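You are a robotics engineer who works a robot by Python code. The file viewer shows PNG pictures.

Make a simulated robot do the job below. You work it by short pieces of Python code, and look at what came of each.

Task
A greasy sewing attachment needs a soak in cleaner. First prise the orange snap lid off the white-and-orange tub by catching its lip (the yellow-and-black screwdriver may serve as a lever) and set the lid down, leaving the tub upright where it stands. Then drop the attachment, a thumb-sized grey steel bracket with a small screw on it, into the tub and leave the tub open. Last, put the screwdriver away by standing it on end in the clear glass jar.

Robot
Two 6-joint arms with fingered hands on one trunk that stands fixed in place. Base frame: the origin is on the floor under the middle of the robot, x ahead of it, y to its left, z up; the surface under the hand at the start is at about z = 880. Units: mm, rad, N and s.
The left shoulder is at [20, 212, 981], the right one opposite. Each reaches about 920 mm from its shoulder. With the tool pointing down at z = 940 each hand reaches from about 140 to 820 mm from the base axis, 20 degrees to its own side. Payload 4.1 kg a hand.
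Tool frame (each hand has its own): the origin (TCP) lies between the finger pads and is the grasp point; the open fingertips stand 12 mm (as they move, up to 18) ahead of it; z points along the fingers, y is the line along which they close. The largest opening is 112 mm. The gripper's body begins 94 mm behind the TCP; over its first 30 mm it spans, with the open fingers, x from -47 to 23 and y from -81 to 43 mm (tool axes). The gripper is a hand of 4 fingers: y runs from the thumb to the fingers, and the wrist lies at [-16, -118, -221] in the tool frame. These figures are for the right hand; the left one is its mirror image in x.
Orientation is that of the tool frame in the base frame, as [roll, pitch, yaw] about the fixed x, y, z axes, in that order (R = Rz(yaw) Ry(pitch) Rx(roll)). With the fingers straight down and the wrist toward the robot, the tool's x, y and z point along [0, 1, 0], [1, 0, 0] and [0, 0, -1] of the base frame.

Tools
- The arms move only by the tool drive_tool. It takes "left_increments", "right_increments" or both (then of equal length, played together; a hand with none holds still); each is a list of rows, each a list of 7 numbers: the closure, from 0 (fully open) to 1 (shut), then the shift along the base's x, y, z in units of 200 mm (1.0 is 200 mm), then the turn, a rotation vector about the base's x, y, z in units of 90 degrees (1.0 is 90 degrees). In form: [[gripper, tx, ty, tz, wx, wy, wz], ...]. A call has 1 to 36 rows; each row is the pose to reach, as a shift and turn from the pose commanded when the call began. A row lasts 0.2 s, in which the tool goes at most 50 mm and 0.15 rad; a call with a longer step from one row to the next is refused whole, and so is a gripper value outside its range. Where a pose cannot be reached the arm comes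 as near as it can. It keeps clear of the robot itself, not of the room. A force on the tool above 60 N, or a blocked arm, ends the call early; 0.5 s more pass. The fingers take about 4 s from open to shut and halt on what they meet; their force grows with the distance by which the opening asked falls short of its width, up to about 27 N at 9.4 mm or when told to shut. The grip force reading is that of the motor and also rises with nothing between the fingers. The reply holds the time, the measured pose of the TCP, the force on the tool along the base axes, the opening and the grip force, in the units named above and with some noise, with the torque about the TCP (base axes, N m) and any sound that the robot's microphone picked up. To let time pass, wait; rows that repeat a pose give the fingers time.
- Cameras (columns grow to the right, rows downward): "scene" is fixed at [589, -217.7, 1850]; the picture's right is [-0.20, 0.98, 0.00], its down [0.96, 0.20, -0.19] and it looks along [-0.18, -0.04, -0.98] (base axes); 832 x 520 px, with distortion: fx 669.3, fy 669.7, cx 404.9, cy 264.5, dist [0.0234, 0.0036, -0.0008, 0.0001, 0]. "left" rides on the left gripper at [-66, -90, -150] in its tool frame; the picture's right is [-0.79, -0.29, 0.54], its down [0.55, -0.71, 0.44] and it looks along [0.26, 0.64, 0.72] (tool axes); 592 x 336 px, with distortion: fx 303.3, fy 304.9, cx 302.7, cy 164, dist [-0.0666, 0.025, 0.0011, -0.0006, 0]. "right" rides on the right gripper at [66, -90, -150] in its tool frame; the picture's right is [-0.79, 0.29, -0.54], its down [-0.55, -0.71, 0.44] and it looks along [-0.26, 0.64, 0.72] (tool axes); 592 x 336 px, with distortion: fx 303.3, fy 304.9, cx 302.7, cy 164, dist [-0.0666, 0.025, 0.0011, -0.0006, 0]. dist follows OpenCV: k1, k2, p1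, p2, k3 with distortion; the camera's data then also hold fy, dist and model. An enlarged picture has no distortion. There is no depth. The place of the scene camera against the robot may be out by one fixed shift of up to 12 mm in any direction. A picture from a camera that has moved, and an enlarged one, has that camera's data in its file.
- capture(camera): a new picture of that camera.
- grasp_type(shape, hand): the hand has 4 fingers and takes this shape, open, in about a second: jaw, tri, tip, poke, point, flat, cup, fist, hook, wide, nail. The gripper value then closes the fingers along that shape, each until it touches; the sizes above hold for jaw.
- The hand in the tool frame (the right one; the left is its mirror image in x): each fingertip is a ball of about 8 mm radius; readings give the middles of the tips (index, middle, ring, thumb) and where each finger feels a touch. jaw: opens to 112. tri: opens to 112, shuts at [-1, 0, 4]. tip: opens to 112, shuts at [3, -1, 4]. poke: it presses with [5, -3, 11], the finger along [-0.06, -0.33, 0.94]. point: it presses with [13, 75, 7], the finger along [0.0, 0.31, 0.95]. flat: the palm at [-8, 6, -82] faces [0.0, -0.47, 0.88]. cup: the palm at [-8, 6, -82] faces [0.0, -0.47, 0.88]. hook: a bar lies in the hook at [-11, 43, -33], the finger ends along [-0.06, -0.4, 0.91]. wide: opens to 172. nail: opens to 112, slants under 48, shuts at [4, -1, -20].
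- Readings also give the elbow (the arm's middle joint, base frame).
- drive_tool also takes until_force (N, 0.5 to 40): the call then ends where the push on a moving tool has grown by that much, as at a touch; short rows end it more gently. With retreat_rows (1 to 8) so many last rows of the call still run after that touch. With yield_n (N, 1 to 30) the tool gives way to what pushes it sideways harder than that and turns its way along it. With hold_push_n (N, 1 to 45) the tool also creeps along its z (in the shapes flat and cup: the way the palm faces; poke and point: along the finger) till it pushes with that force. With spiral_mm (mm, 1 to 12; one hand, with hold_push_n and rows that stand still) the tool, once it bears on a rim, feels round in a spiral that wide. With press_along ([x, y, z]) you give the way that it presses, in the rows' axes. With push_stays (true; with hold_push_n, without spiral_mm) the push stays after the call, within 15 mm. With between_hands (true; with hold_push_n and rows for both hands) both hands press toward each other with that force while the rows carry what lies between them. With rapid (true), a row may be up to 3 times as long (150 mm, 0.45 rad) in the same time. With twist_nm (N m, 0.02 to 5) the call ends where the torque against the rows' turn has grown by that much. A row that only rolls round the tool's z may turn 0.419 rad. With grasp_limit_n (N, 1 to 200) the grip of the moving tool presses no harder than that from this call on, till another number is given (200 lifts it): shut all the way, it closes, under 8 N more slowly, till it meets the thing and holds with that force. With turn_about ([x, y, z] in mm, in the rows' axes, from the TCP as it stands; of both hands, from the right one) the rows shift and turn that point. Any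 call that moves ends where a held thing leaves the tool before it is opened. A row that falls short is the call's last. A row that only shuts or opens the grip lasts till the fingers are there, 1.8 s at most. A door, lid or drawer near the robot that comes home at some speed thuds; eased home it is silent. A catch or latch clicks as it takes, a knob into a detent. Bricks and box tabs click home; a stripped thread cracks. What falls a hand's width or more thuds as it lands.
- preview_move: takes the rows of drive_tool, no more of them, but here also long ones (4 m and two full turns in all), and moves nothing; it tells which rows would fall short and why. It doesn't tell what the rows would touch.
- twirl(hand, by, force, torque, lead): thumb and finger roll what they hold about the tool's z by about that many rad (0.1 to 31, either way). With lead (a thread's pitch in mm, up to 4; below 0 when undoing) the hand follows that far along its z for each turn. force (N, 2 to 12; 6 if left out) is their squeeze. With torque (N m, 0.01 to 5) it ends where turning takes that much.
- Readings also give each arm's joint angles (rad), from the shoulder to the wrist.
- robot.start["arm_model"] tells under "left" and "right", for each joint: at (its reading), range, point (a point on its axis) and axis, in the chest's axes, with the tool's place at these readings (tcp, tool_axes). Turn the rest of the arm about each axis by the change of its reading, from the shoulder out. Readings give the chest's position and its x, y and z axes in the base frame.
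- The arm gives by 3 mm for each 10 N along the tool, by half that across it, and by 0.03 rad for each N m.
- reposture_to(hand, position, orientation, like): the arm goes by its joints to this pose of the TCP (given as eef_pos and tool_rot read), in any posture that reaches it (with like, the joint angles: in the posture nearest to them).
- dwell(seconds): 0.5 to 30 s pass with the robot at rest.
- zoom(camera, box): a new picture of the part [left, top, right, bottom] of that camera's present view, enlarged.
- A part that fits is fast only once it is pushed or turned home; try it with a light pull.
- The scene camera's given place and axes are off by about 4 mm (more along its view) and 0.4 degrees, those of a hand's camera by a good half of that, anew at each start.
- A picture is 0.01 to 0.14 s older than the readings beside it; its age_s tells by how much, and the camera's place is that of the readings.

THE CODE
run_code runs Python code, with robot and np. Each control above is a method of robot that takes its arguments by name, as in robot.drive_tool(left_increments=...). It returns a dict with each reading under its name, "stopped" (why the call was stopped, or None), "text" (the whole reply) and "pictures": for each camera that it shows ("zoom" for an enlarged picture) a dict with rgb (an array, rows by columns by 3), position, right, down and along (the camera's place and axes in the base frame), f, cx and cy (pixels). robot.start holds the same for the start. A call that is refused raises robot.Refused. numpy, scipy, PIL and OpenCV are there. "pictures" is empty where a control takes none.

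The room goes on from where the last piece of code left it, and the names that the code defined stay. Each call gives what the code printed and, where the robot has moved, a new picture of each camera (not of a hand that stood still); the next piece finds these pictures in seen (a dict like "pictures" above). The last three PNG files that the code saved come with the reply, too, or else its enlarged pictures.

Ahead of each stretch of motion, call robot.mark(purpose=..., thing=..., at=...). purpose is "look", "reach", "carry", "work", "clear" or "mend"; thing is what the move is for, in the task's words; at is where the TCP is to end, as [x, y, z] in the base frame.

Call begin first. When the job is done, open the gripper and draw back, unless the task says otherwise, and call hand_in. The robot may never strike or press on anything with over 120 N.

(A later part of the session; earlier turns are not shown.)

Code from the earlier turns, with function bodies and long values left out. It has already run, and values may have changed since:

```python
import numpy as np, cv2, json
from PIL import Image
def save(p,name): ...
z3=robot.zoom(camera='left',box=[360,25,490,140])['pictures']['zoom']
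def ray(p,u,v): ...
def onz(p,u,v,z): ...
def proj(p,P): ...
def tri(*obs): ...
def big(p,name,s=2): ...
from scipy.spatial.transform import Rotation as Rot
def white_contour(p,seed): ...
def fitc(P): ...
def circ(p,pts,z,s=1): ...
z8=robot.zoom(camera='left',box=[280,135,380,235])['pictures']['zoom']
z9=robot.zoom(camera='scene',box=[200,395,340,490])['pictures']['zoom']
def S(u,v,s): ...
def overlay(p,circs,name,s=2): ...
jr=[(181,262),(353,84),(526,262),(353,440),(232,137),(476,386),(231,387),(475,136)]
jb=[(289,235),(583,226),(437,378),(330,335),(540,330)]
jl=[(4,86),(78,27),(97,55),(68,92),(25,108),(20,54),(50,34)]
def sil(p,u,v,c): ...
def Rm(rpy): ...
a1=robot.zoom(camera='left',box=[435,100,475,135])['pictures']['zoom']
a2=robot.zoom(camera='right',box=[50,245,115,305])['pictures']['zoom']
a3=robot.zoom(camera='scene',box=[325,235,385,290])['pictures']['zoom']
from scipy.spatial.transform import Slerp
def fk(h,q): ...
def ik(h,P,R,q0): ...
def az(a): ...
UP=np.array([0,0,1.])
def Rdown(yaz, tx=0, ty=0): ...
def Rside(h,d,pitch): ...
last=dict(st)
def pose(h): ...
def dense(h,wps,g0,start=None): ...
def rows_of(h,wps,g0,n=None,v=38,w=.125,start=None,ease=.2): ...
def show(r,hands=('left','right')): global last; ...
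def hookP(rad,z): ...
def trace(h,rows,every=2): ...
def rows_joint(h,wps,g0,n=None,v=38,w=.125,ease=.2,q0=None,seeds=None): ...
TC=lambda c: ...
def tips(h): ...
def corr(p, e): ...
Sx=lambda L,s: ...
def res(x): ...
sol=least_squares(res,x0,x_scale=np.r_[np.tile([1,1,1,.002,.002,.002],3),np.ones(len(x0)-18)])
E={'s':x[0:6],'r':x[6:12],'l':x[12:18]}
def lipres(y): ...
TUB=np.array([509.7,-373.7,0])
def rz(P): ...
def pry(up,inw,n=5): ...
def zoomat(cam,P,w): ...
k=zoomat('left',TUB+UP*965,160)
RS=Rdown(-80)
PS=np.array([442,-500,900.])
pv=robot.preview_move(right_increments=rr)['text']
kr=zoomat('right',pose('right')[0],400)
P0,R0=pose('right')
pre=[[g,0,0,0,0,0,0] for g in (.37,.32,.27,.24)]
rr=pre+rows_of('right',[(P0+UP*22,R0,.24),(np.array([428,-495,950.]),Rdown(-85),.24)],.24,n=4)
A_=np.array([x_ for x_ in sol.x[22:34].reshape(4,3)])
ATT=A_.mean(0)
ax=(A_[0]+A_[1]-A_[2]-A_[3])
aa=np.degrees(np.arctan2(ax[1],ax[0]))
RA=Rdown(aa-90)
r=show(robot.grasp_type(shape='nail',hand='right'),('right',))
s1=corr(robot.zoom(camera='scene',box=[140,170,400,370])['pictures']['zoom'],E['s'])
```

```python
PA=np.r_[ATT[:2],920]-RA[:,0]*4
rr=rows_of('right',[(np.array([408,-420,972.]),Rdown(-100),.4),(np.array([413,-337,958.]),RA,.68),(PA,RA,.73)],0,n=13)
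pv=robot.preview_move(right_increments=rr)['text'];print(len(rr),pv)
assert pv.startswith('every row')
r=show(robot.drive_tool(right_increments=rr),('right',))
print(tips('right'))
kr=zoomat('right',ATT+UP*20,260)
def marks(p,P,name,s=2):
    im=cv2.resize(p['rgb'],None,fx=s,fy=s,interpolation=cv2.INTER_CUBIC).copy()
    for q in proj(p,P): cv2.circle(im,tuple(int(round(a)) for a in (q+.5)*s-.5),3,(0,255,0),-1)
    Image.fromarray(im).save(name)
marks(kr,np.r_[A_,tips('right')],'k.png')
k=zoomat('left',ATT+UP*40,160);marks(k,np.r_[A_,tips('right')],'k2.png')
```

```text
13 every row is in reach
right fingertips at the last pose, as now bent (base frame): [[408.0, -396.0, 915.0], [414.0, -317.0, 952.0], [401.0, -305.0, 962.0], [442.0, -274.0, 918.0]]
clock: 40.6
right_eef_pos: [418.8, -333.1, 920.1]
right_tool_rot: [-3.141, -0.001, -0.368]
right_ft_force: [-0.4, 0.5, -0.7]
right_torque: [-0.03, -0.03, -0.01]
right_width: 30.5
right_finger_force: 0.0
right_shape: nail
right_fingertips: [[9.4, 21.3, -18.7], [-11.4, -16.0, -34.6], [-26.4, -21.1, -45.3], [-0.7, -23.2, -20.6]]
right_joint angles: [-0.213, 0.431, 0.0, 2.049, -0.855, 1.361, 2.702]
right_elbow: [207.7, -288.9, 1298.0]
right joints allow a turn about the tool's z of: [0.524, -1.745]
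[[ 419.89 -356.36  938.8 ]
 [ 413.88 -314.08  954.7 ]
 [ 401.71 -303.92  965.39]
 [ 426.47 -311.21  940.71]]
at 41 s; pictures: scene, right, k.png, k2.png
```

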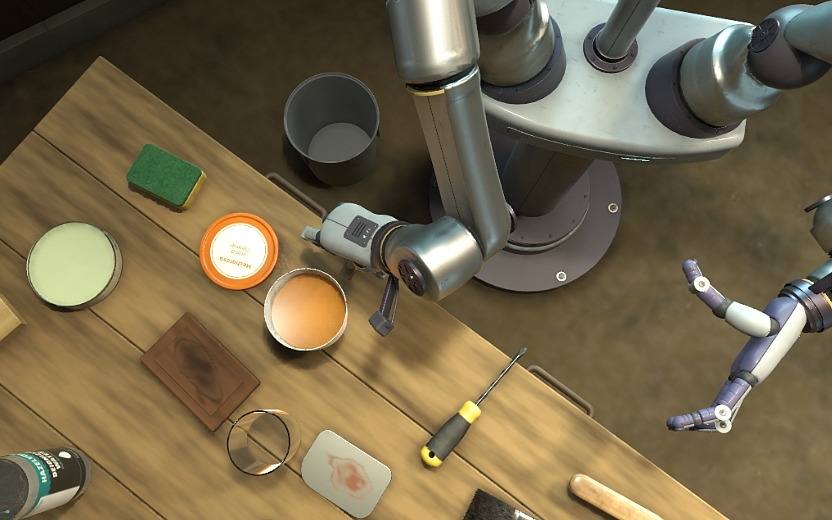

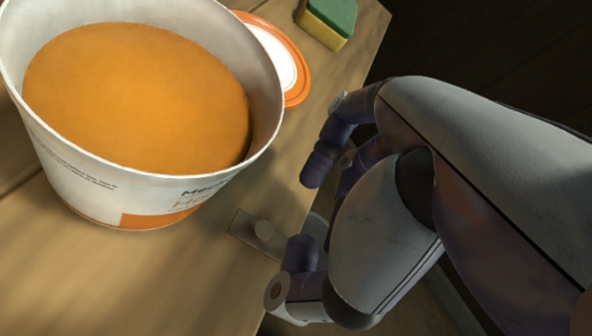

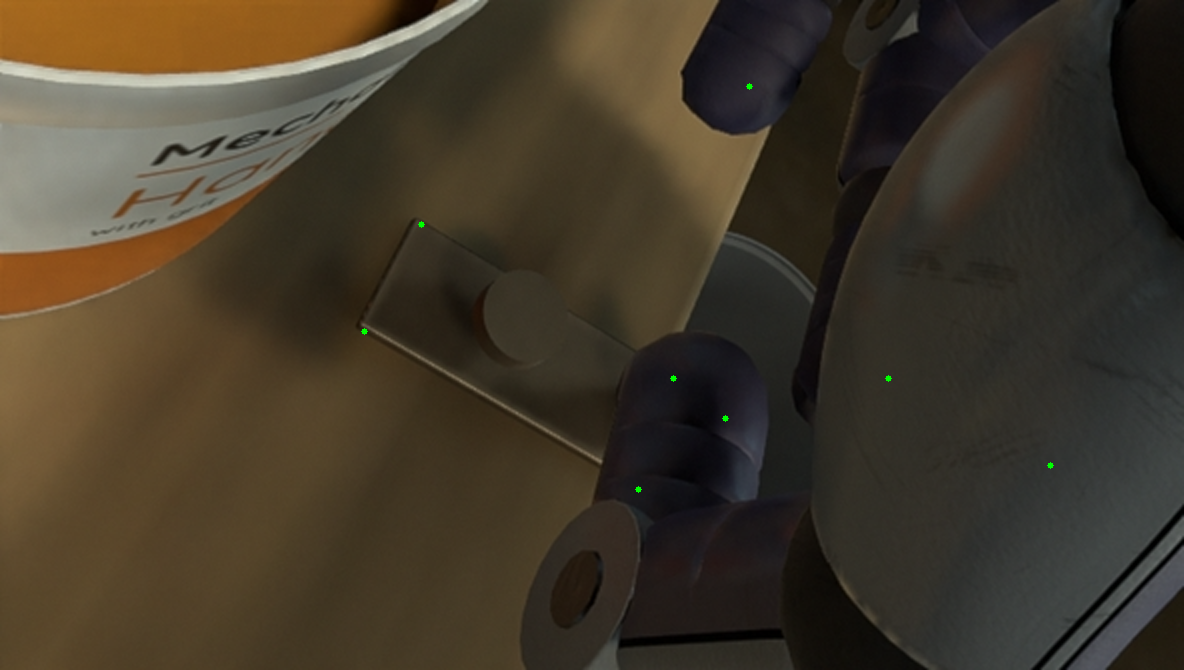

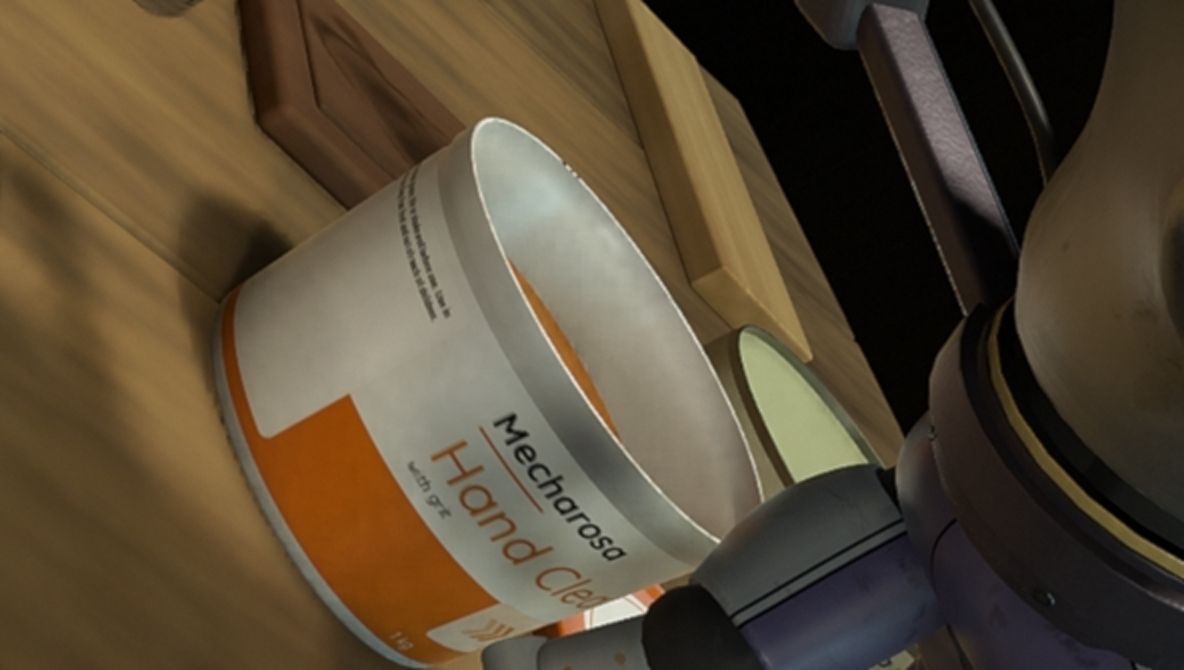

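```python
HEAD,e=tri((corr(a3,E['s']),381,277),(corr(a1,E['l']),*S(537,248,2)),(corr(a2,E['r']),*S(614,276,2)));print(HEAD,e,(HEAD-ATT)@az(aa))
RA2=Rdown(aa-90-12)
ft=np.array(last['right_fingertips']);mid=(ft[0]+ft[3])/2
tgt=ATT+az(aa)*4.5;tgt[2]=880+8+6
PA2=tgt-RA2@mid;print(PA2)
robot.mark(purpose='reach',thing='sewing attachment',at=(PA2-UP*4).round().tolist())
rr=rows_of('right',[(PA2+UP*16,RA2,.73),(PA2,RA2,.73)],.73,n=6)
pv=robot.preview_move(right_increments=rr)['text'];print(pv);trace('right',rr,9)
assert pv.startswith('every row')
r=show(robot.drive_tool(right_increments=rr),('right',))
if not r['stopped']:
    r=show(robot.drive_tool(right_increments=[[.73,0,0,-z/200,0,0,0] for z in (2,4,6,8)],until_force=3),('right',))
print(tips('right'))
kr=zoomat('right',ATT+UP*10,260);marks(kr,np.r_[A_,tips('right')[[0,3]]],'k.png')
```

```text
[ 427.34 -336.4   890.64] [0.2, 0.2, 0.0] 5.054101257016247
[ 422.65 -334.64  874.35]
every row is in reach
right fingertips at the last pose, as now bent (base frame): [[419.0, -359.0, 893.0], [423.0, -316.0, 909.0], [412.0, -303.0, 919.0], [436.0, -315.0, 894.0]]
0 [ 419. -333.  920.] [-0.21  0.44  0.    2.04 -0.84  1.37  2.71] 0.0 [[207.0, -284.0, 1297.0], [449.0, -218.0, 1141.0]]
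5 [ 423. -335.  874.] [-0.15  0.55  0.    1.99 -0.79  1.34  2.86] 0.0 [[243.0, -281.0, 1273.0], [473.0, -226.0, 1096.0]]
clock: 42.2
right_eef_pos: [422.8, -335.2, 874.5]
right_tool_rot: [3.139, 0.004, -0.57]
right_ft_force: [-0.3, 0.5, 0.3]
right_torque: [-0.03, -0.01, 0.0]
right_width: 31.2
right_finger_force: 0.0
right_shape: nail
right_fingertips: [[9.5, 21.8, -21.0], [-11.4, -16.0, -34.6], [-26.4, -21.1, -45.3], [1.0, -24.2, -20.1]]
right_joint angles: [-0.152, 0.553, 0.0, 1.984, -0.789, 1.346, 2.852]
right_elbow: [243.6, -283.6, 1271.1]
right joints allow a turn about the tool's z of: [0.349, -1.92]
clock: 43.7
right_eef_pos: [422.7, -335.4, 869.6]
right_tool_rot: [3.139, 0.003, -0.57]
right_ft_force: [0.2, 0.1, 1.3]
right_torque: [-0.01, -0.01, 0.02]
right_width: 30.5
right_finger_force: 0.1
right_shape: nail
right_fingertips: [[9.5, 21.8, -21.0], [-11.4, -16.0, -34.6], [-26.4, -21.1, -45.3], [1.0, -24.2, -20.1]]
right_touch: [[13.1, 19.2, -11.0], -, -, -]
right_joint angles: [-0.148, 0.56, 0.0, 1.99, -0.794, 1.335, 2.861]
right_elbow: [248.0, -280.4, 1270.1]
right joints allow a turn about the tool's z of: [0.349, -1.92]
stopped in row 4 (right hand): the force on the tool changed by as much as was asked; the commanded pose now lies on the row's line, as far along as the tool got
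[[ 419.02 -358.87  890.63]
 [ 421.87 -315.76  904.19]
 [ 412.04 -303.36  914.92]
 [ 436.68 -315.55  889.63]]
at 44 s; pictures: scene, right, k.png
```

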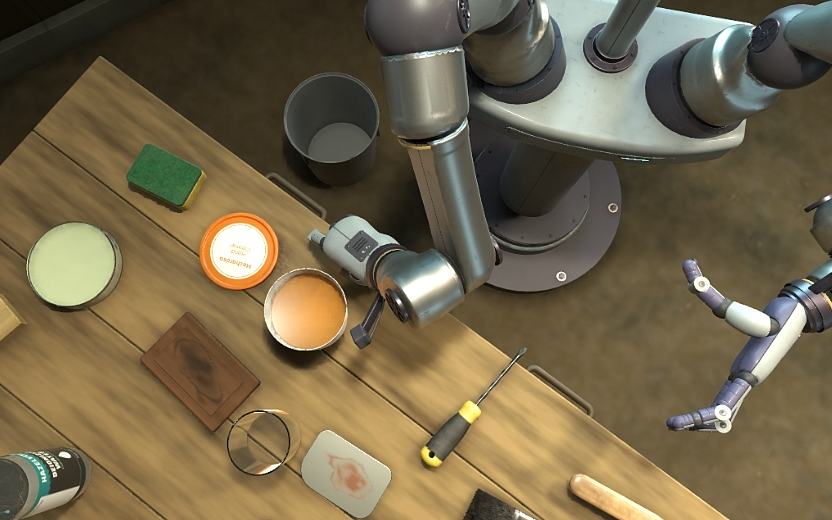

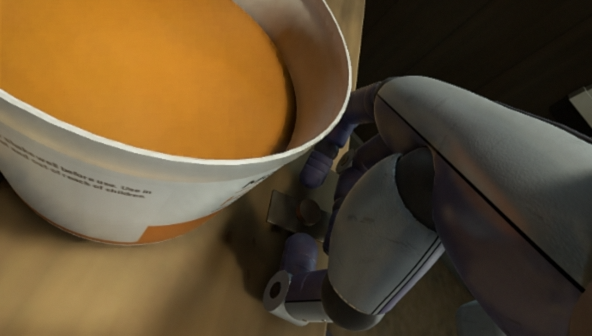

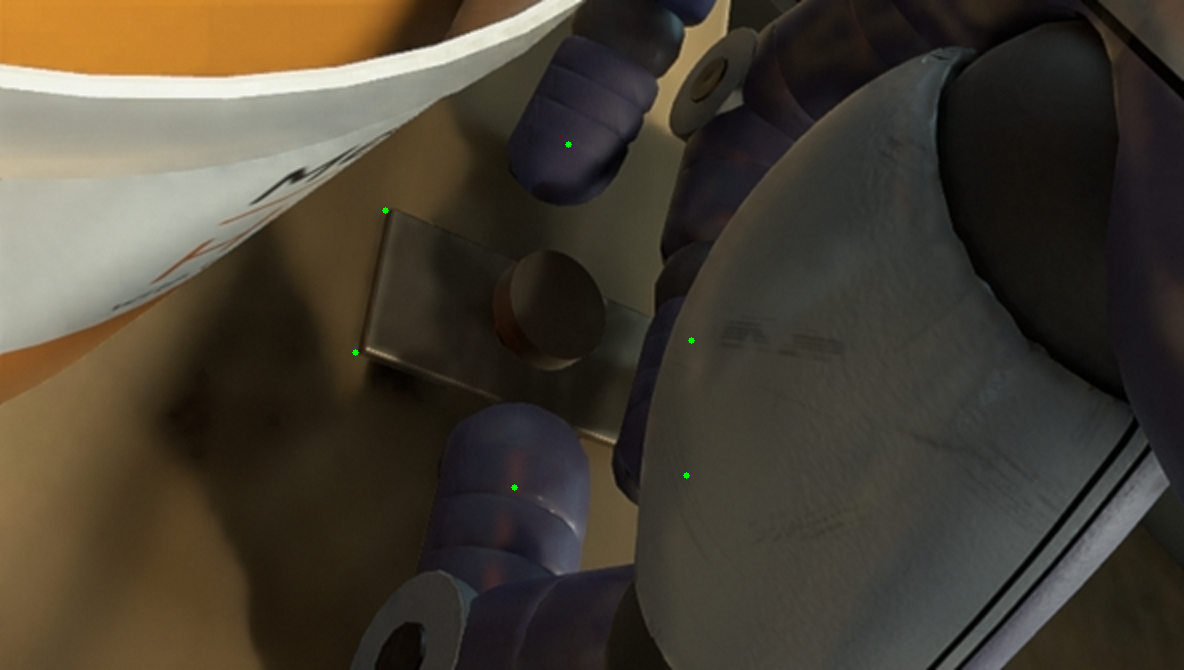

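```python
r=show(robot.drive_tool(right_increments=[[1,0,0,0,0,0,0]]*3,grasp_limit_n=6,hold_push_n=3),('right',))
kr=zoomat('right',ATT+UP*10,260);big(kr,'k.png')
if 8<r['right_width']<23 and r['right_finger_force']>3:
    robot.mark(purpose='carry',thing='sewing attachment',at=[507,-372,945])
    r=show(robot.drive_tool(right_increments=[[1,0,0,z/200,0,0,0] for z in (6,14,22,30)]),('right',))
    kr=zoomat('right',ATT+UP*40,260);big(kr,'k2.png')
```

```text
clock: 45.8
right_eef_pos: [422.9, -335.1, 869.6]
right_tool_rot: [3.138, 0.002, -0.569]
right_ft_force: [0.0, 1.8, 4.1]
right_mean force: [-0.05, 0.74, 2.96]
right_torque: [-0.07, 0.02, -0.01]
right_width: 10.8
right_finger_force: 5.7
right_shape: nail
right_fingertips: [[8.1, 11.1, -18.5], [-11.2, -20.7, -49.1], [-27.0, -24.8, -60.0], [0.3, -15.4, -22.0]]
right_touch: [[4.3, 8.2, -12.8], -, -, [0.8, -9.1, -19.0]]
right_joint angles: [-0.148, 0.56, 0.0, 1.99, -0.794, 1.335, 2.861]
right_elbow: [248.0, -280.4, 1270.1]
right joints allow a turn about the tool's z of: [0.349, -1.92]
clock: 47.0
right_eef_pos: [422.1, -335.8, 897.6]
right_tool_rot: [3.14, 0.004, -0.569]
right_ft_force: [-0.2, -0.3, -1.1]
right_torque: [0.0, 0.02, 0.0]
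right_width: 9.2
right_finger_force: 6.1
right_shape: nail
right_fingertips: [[8.1, 11.1, -18.5], [-11.4, -19.8, -54.5], [-28.1, -24.1, -63.2], [1.7, -13.7, -20.5]]
right_touch: [[4.1, 6.8, -14.7], -, -, [1.5, -9.1, -19.3]]
right_joint angles: [-0.173, 0.518, 0.0, 1.953, -0.764, 1.4, 2.813]
right_elbow: [234.0, -281.5, 1279.5]
right joints allow a turn about the tool's z of: [0.349, -1.92]
at 47 s; pictures: scene, right, k.png, k2.png
```

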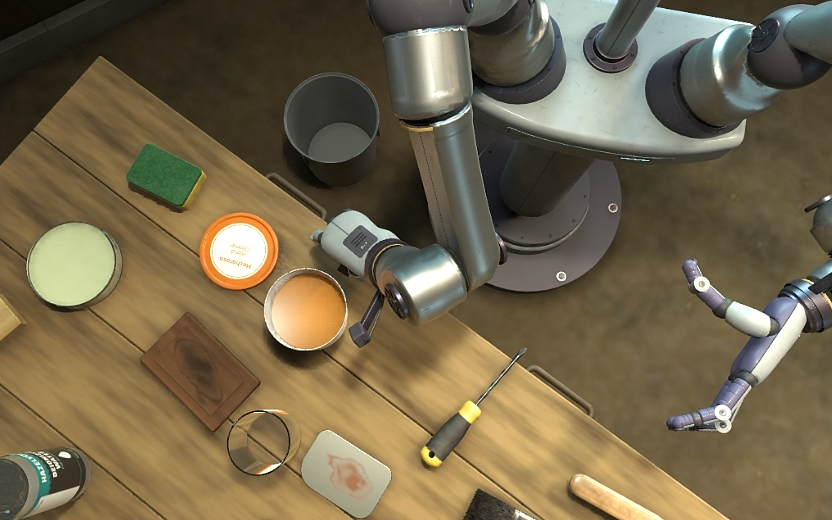

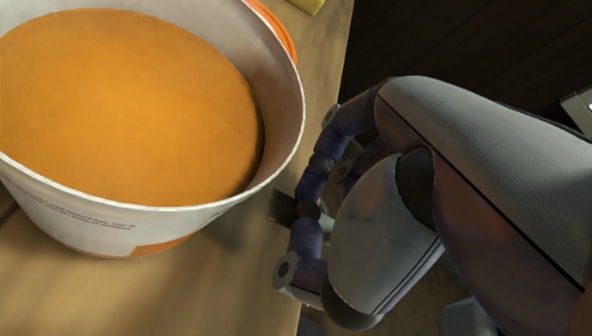

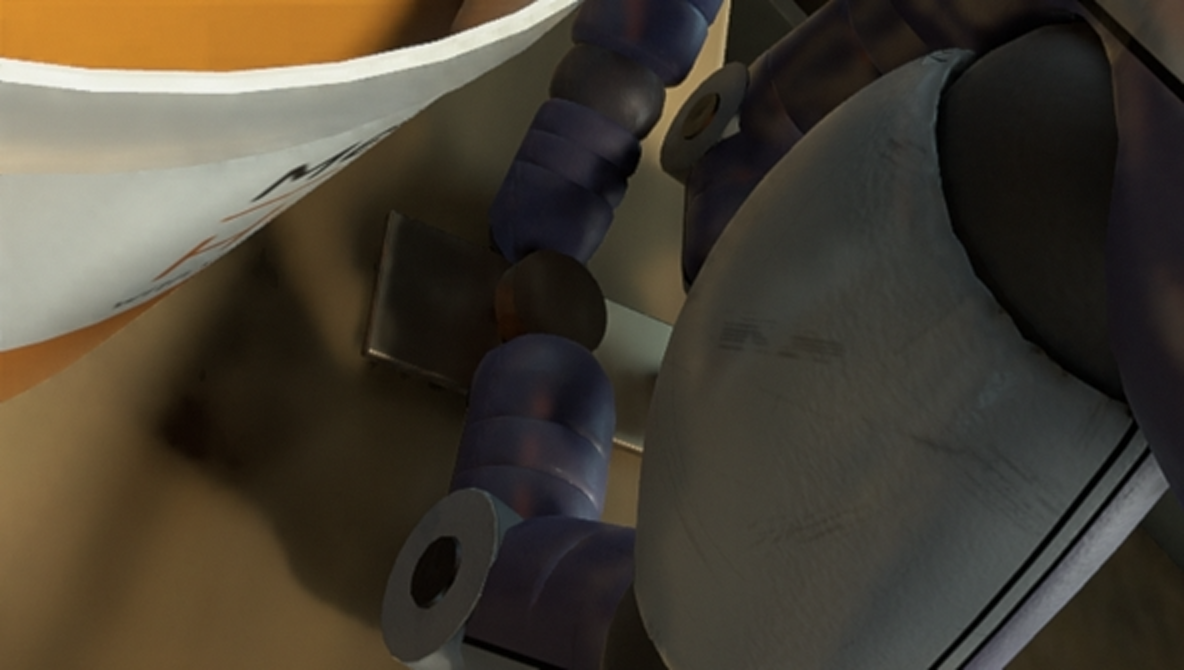

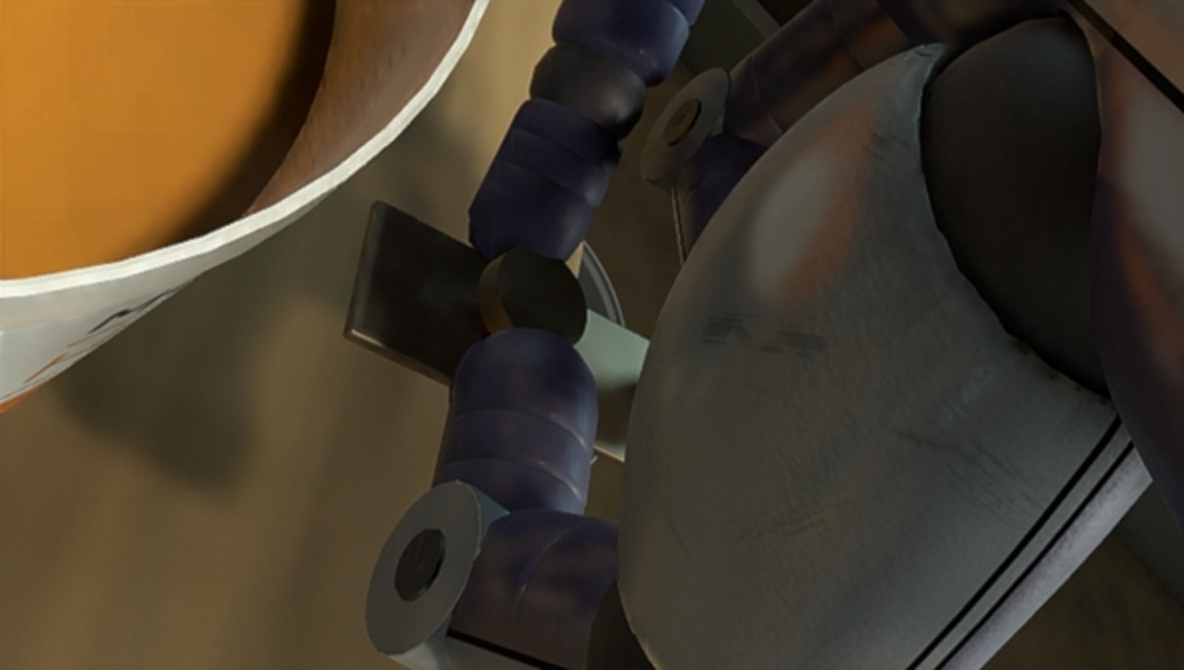

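```python
sc=corr(robot.zoom(camera='scene',box=[240,255,380,365])['pictures']['zoom'],E['s'])
TUB=np.array([510.5,-374,0]);overlay(sc,[(TUB[0],TUB[1],970,52.5)],'s1.png',1)
RD=Rdown(-70);PD=TUB+UP*954-RD[:,1]*3
P0,R0=pose('right')
rr=rows_of('right',[(np.array([424,-336,965.]),Rdown(-112),1),(np.array([455,-350,995.]),Rdown(-92),1),(PD+UP*28-np.array([4,-2,0]),Rdown(-73),1),(PD,RD,1)],1,v=25,w=.11)
pv=robot.preview_move(right_increments=rr)['text'];print(len(rr),pv)
assert pv.startswith('every row')
robot.mark(purpose='carry',thing='sewing attachment',at=PD.round().tolist())
r=show(robot.drive_tool(right_increments=rr),('right',))
kr=zoomat('right',PD,400);big(kr,'k.png')
k=zoomat('left',PD+UP*10,160);big(k,'k2.png')
```

```text
13 every row is in reach
right fingertips at the last pose, as now bent (base frame): [[522.0, -378.0, 973.0], [494.0, -356.0, 1009.0], [476.0, -358.0, 1017.0], [507.0, -357.0, 975.0]]
clock: 50.1
right_eef_pos: [510.6, -370.1, 954.3]
right_tool_rot: [-3.139, -0.003, 0.344]
right_ft_force: [-0.3, 0.0, 0.5]
right_torque: [-0.01, 0.01, 0.0]
right_width: 10.0
right_finger_force: 2.7
right_shape: nail
right_fingertips: [[7.8, 10.0, -19.9], [-10.9, -19.4, -48.8], [-26.7, -23.9, -59.3], [1.3, -15.8, -20.1]]
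right_touch: [[6.2, 4.6, -18.8], -, -, [2.3, -9.3, -20.7]]
right_joint angles: [-0.087, 0.372, 0.0, 1.988, -1.222, 1.059, 2.082]
right_elbow: [189.1, -307.1, 1298.4]
right joints allow a turn about the tool's z of: [1.571, -1.047]
at 50 s; pictures: scene, right, s1.png, k.png, k2.png
```

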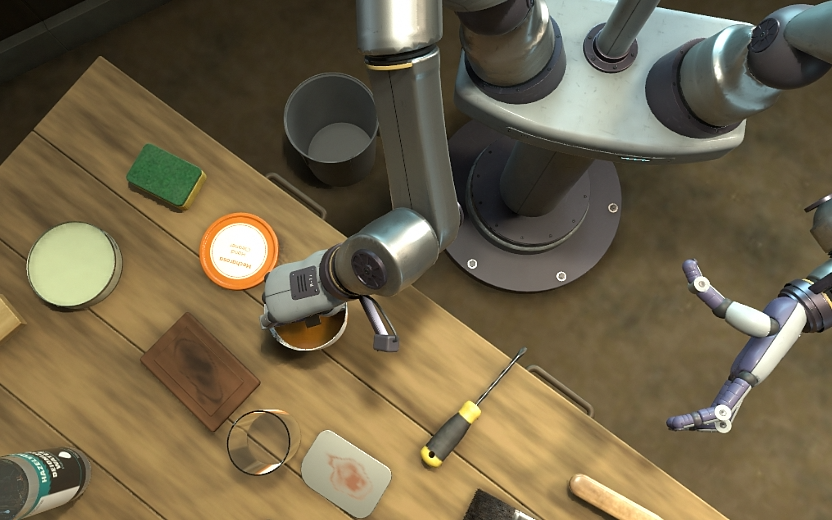

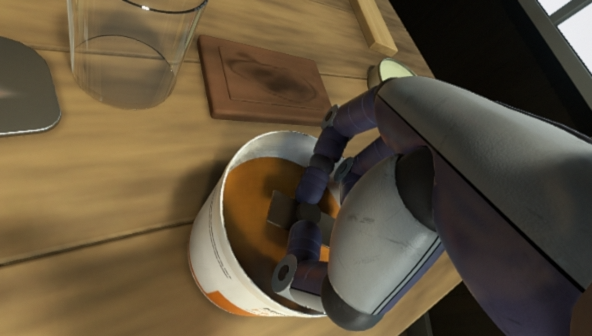

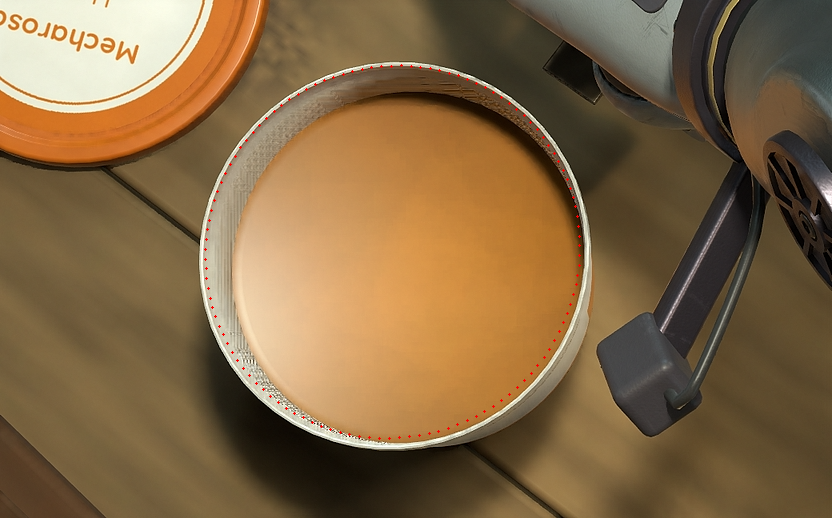

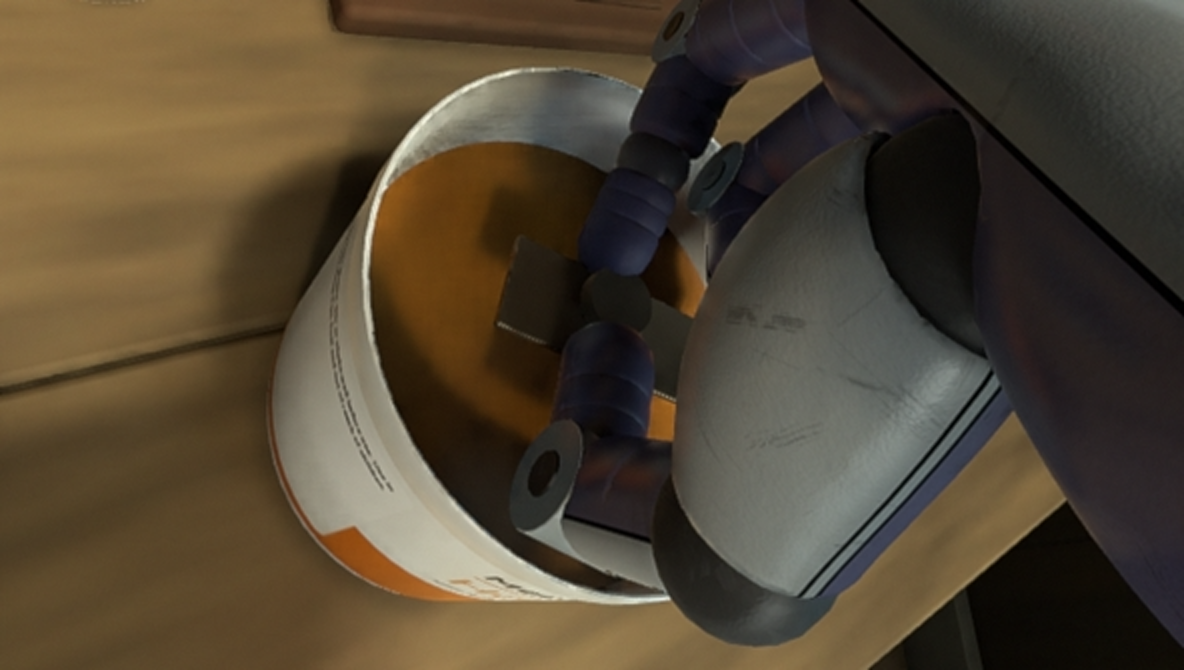

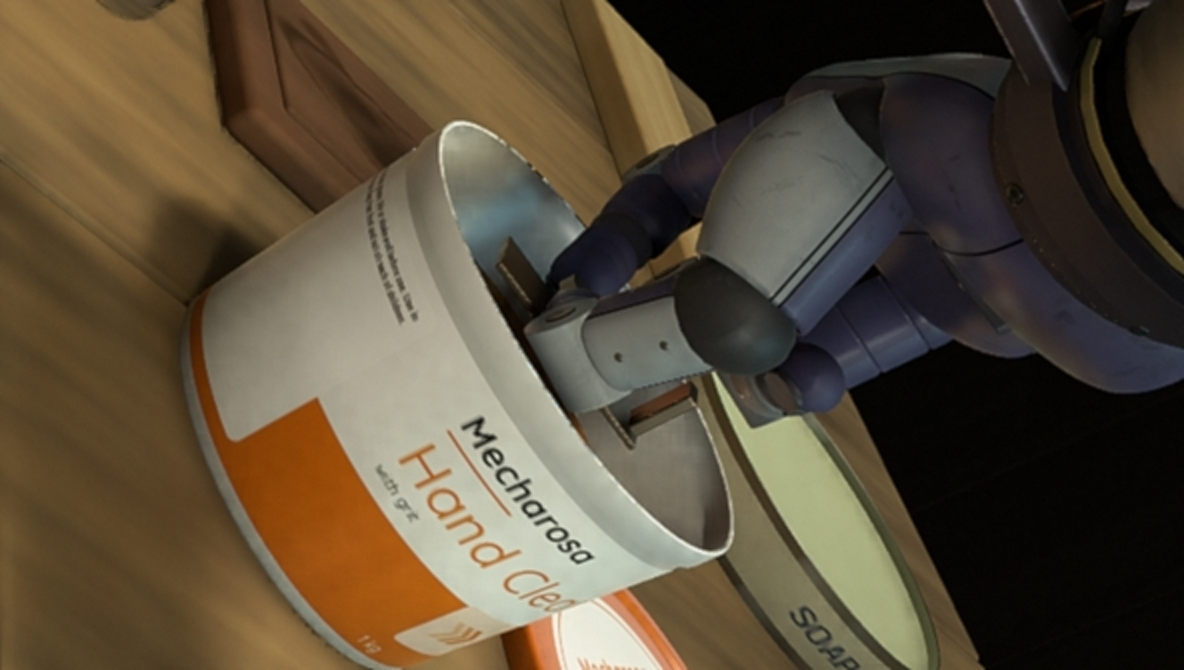

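```python
P0,R0=pose('right');PU=np.array([522,-350,1020.])
robot.mark(purpose='clear',thing='sewing attachment',at=PU.tolist())
rr=[[g,0,0,0,0,0,0] for g in (.85,.78,.72,.72)]+rows_of('right',[(P0+UP*25,R0,.66),(PU,Rdown(-58),.55)],.72,n=4)
r=show(robot.drive_tool(right_increments=rr),('right',))
kr=zoomat('right',TUB+UP*940,400);big(kr,'k.png')
sd=corr(robot.zoom(camera='scene',box=[400,335,560,480])['pictures']['zoom'],E['s']);big(sd,'s1.png',1.5)
kl=zoomat('left',np.array([590,-120,893]),220);big(kl,'k2.png')
```

```text
clock: 53.1
right_eef_pos: [522.2, -349.7, 1019.8]
right_tool_rot: [3.141, 0.001, 0.561]
right_ft_force: [-0.4, 0.6, -1.1]
right_torque: [0.02, 0.04, 0.0]
right_width: 50.4
right_finger_force: 0.0
right_shape: nail
right_fingertips: [[9.5, 32.2, -16.8], [-11.0, -15.1, -35.3], [-27.4, -21.3, -45.0], [0.6, -33.1, -15.7]]
right_joint angles: [-0.168, 0.298, 0.0, 1.881, -1.141, 1.066, 1.768]
right_elbow: [163.0, -303.7, 1312.6]
right joints allow a turn about the tool's z of: [1.396, -0.873]
at 53 s; pictures: scene, right, k.png, s1.png, k2.png
```

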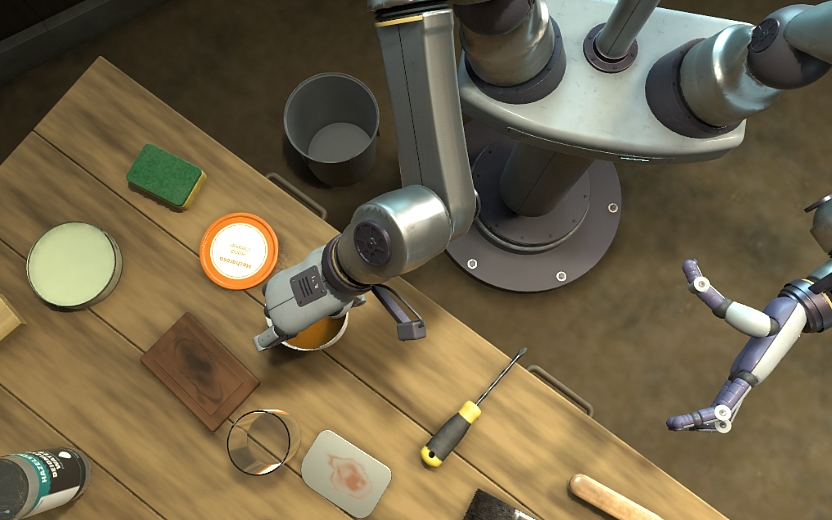

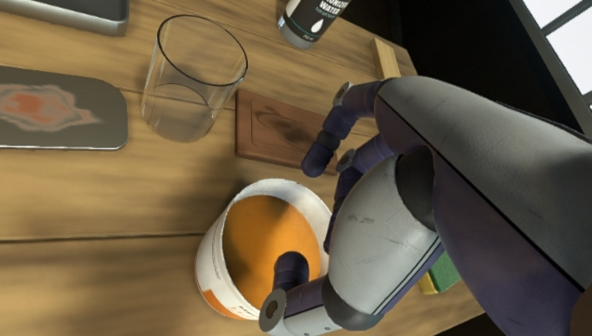

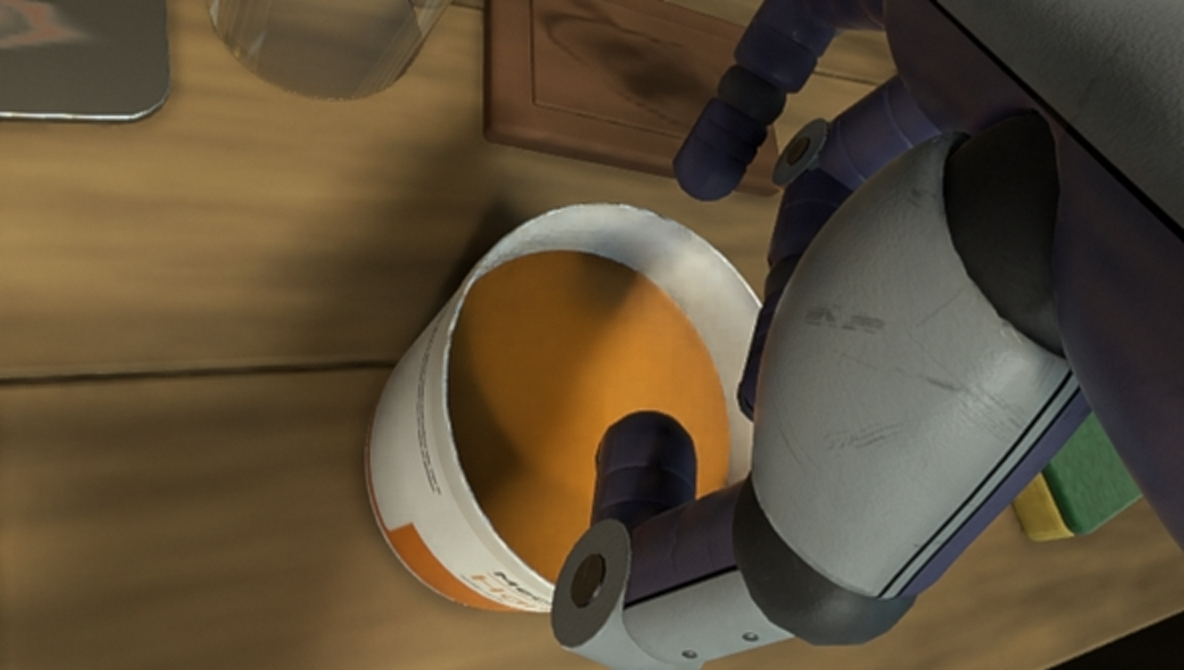

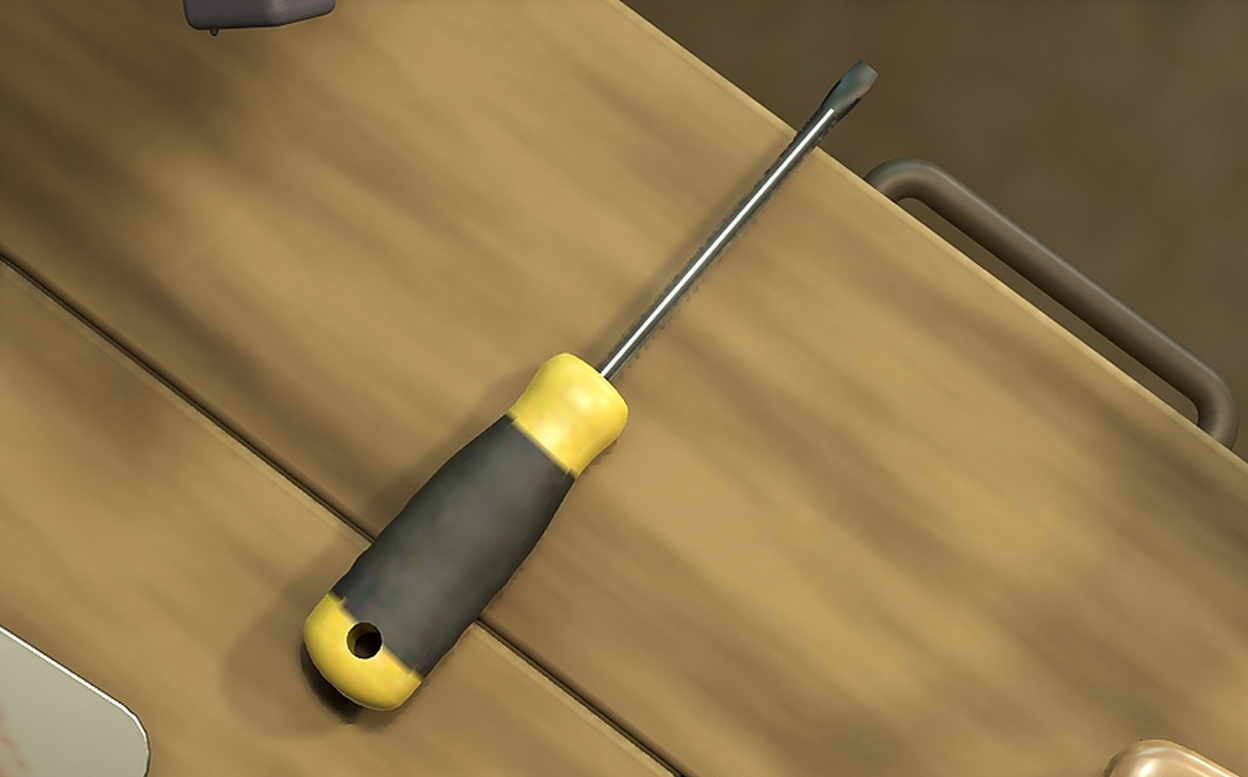

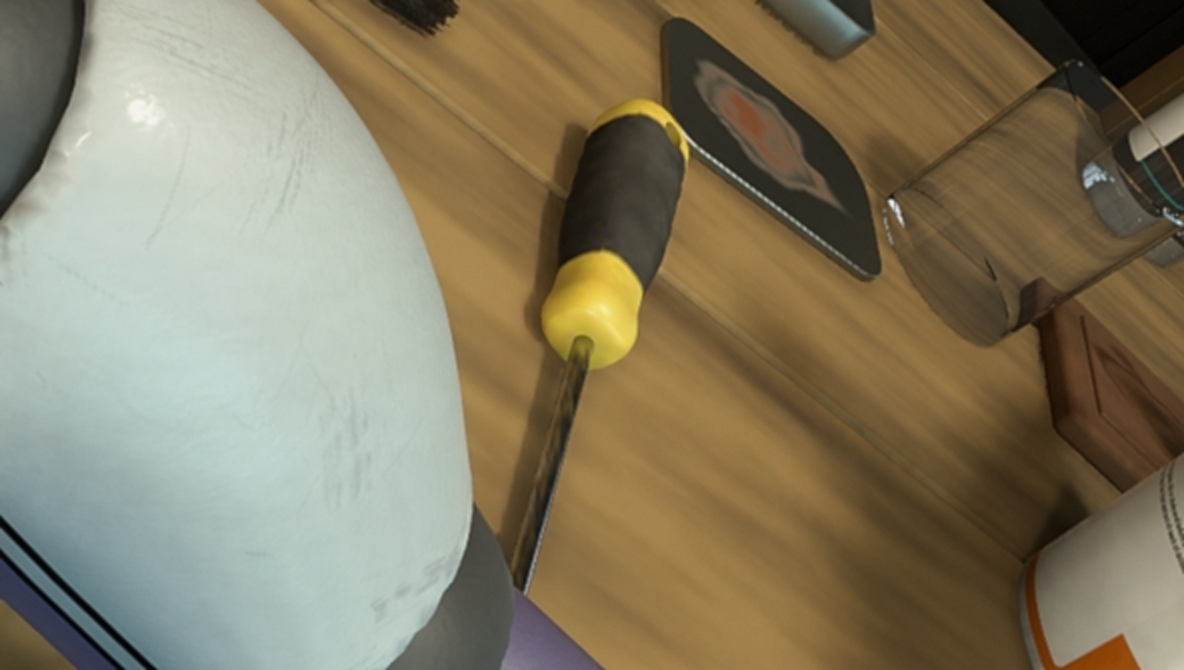

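```python
z8c=corr(z8,E['l'])
B_,e=tri((sd,*S(604,378,1.5)),(z8c,*S(580,313,2)),(kl,*S(583,347,2)));print('base',B_,e)
H_,e=tri((sd,*S(364,640,1.5)),(z8c,*S(462,79,2)),(kl,*S(674,134,2)));print('hole',H_,e)
END=onz(sd,*S(341,696,1.5),896);TIP=onz(sd,*S(870,66,1.5),890);print(END,TIP,np.linalg.norm(END-TIP),np.degrees(np.arctan2(*(TIP-END)[1::-1])))
z9c=corr(z9,E['s']);print('foot',circ(z9c,jb,882))
kj=zoomat('right',np.array([687,-388,935]),260)
for z in (975,980,985,990): print(z,circ(z9c,jr,z),circ(corr(z3,E['l']),jl,z))
c=circ(z9c,jr,983);overlay(kj,[(c[0],c[1],983,c[2]),(c[0],c[1],881,38)],'k.png')
qc=np.array(last['right_joint angles'])
q,e=ik('right',np.array([580,-240,1000.]),Rdown(0),qc)
q,e=ik('right',np.array([628,-146,897.]),Rdown(61),q);print(q,e)
for d in (-45,-29,-10,10,25):
    q2=q
    R1=Rdown(61);R2=Rdown(d+90,0,-90);sl=Slerp([0,1],Rot.from_matrix([R1,R2]))
    for f in np.linspace(0,1,10):
        q2,e=ik('right',np.array([628,-146,950.])*(1-f)+np.array([687,-388,1165.])*f,sl(f).as_matrix(),q2)
    q3,e3=ik('right',np.array([687,-388,1040.]),R2,q2)
    print(d,R2[:,0],R2[:,2],q2,round(e,1),q3,round(e3,1),'cam',(np.array([687,-388,1040.])+R2@[66,-90,-150]).round(),'wrist',fk('right',q3)[2][5].round())
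```

```text
base [ 588.13 -121.85  890.41] [0.8, 0.6, 0.5]
hole [ 664.72 -171.03  910.83] [0.1, 0.3, 0.4]
[ 680.51 -173.34  896.  ] [494.91 -66.92 890.  ] 214.02301067615514 150.1692623994587
foot [ 687.29 -390.91   37.78    0.03]
975 [ 689.46 -391.44   39.96    0.52] [ 693.24 -395.2    40.71    0.81]
980 [ 688.89 -390.46   39.73    0.52] [ 687.27 -390.99   40.21    0.8 ]
985 [ 688.32 -389.49   39.5     0.51] [ 681.3  -386.77   39.72    0.79]
990 [ 687.76 -388.51   39.28    0.51] [ 675.34 -382.56   39.22    0.78]
[ 0.1   0.79  0.    1.31 -2.79 -0.79  1.71] 5.673499539294623e-12
-45 [-0.  0. -1.] [ 0.71 -0.71 -0.  ] [ 0.11  0.37  0.    1.74 -2.86  0.57  0.99] 28.7 [ 0.15  0.55  0.    1.88 -2.86  0.88  1.05] 48.7 cam [ 517. -346.  974.] wrist [ 474. -258. 1092.]
-29 [-0.  0. -1.] [ 0.87 -0.48 -0.  ] [ 0.09  0.32  0.    1.81 -0.43 -0.55 -1.56] 0.0 [ 0.19  0.5   0.    1.96 -0.41 -0.89 -1.66] 0.0 cam [ 512. -394.  974.] wrist [ 436. -384. 1056.]
-10 [-0.  0. -1.] [ 0.98 -0.17 -0.  ] [ 0.34  0.37  0.    1.72 -1.27 -0.82 -0.9 ] 0.0 [ 0.4   0.53  0.    1.87 -1.1  -0.98 -1.23] 0.0 cam [ 524. -451.  974.] wrist [ 448. -466. 1056.]
10 [-0. -0. -1.] [ 0.98  0.17 -0.  ] [ 0.5   0.57  0.    1.31 -1.74 -1.23 -0.49] 0.0 [ 0.56  0.68  0.    1.5  -1.65 -1.24 -0.82] 0.0 cam [ 555. -503.  974.] wrist [ 489. -543. 1056.]
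25 [-0. -0. -1.] [ 0.91  0.42 -0.  ] [ 0.54  0.93  0.    0.55 -1.88 -1.62 -0.08] 0.0 [ 0.6   0.9   0.    1.   -1.89 -1.55 -0.51] 0.0 cam [ 589. -533.  974.] wrist [ 536. -589. 1056.]
at 53 s; pictures: k.png
```

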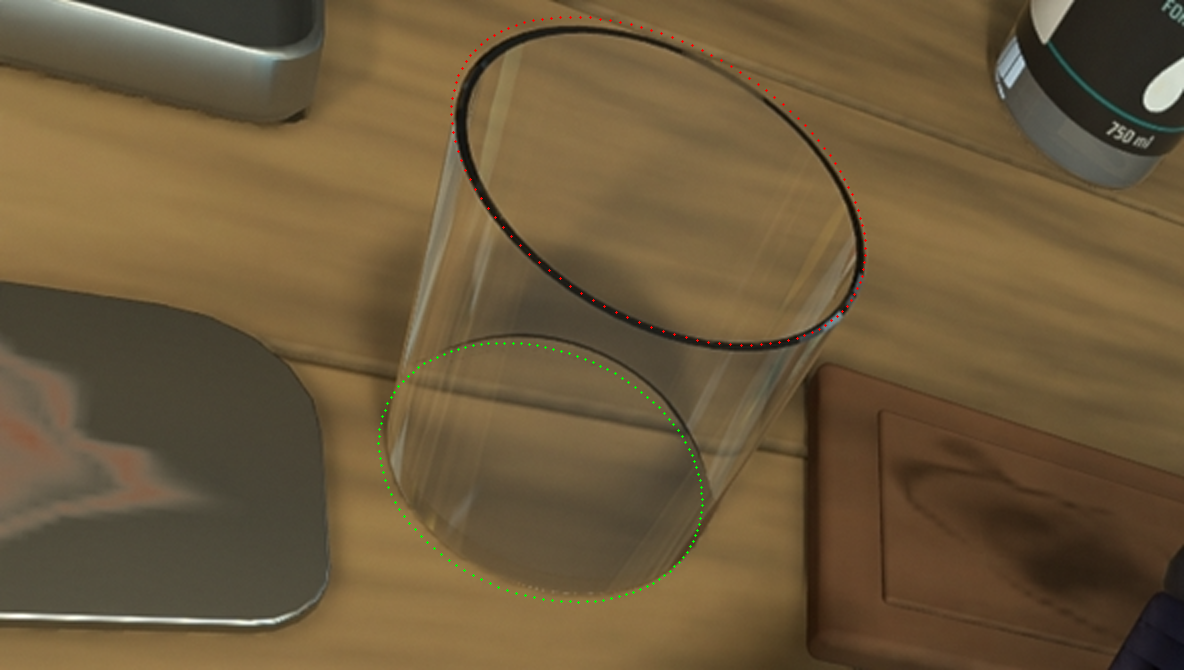

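```python
JAR=np.array([688,-390.5,0])
GP=np.r_[B_[:2],898.]+az(-29.5)*45;RG=Rdown(60.5);print(GP)
robot.mark(purpose='reach',thing='yellow-and-black screwdriver',at=GP.round().tolist())
r=show(robot.grasp_type(shape='jaw',hand='right'),('right',))
rr=rows_joint('right',[(GP+UP*85+np.array([-8,-15,0]),Rdown(55),.4),(GP+UP*30,RG,.45)],0,seeds=[[.1,.7,0,1.3,.35,.9,-1.4],None])
for x in rr: print((pose('right')[0]+200*np.array(x[1:4])).round(),end=' ')
pv=robot.preview_move(right_increments=rr)['text'];print(len(rr),pv)
```

```text
[ 627.3  -144.01  898.  ]
clock: 54.0
right_eef_pos: [522.1, -350.1, 1019.5]
right_tool_rot: [-3.141, 0.002, 0.559]
right_ft_force: [0.2, -0.4, -0.1]
right_torque: [0.01, 0.0, 0.01]
right_width: 101.3
right_finger_force: 0.0
right_shape: jaw
right_fingertips: [[12.1, 62.0, 4.0], [-9.6, 55.5, 4.9], [-33.8, 58.5, 2.4], [1.5, -63.1, 2.6]]
right_joint angles: [-0.166, 0.298, 0.0, 1.883, -1.141, 1.066, 1.77]
right_elbow: [163.0, -303.7, 1312.6]
[ 522. -350. 1021.] [ 522. -349. 1024.] [ 522. -347. 1029.] [ 523. -342. 1036.] [ 525. -335. 1043.] [ 528. -327. 1050.] [ 532. -318. 1055.] [ 537. -309. 1060.] [ 542. -299. 1063.] [ 548. -288. 1065.] [ 555. -277. 1066.] [ 563. -266. 1065.] [ 571. -254. 1062.] [ 579. -241. 1057.] [ 588. -227. 1050.] [ 596. -213. 1039.] [ 605. -197. 1026.] [ 613. -180. 1008.] [ 618. -162.  987.] [ 623. -151.  963.] [ 626. -147.  944.] [ 627. -145.  932.] [ 627. -144.  928.] 23 every row is in reach
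right fingertips at the last pose, as now bent (base frame): [[647.0, -85.0, 924.0], [668.0, -94.0, 924.0], [688.0, -106.0, 927.0], [596.0, -200.0, 926.0]]
at 54 s; pictures: scene, right
```

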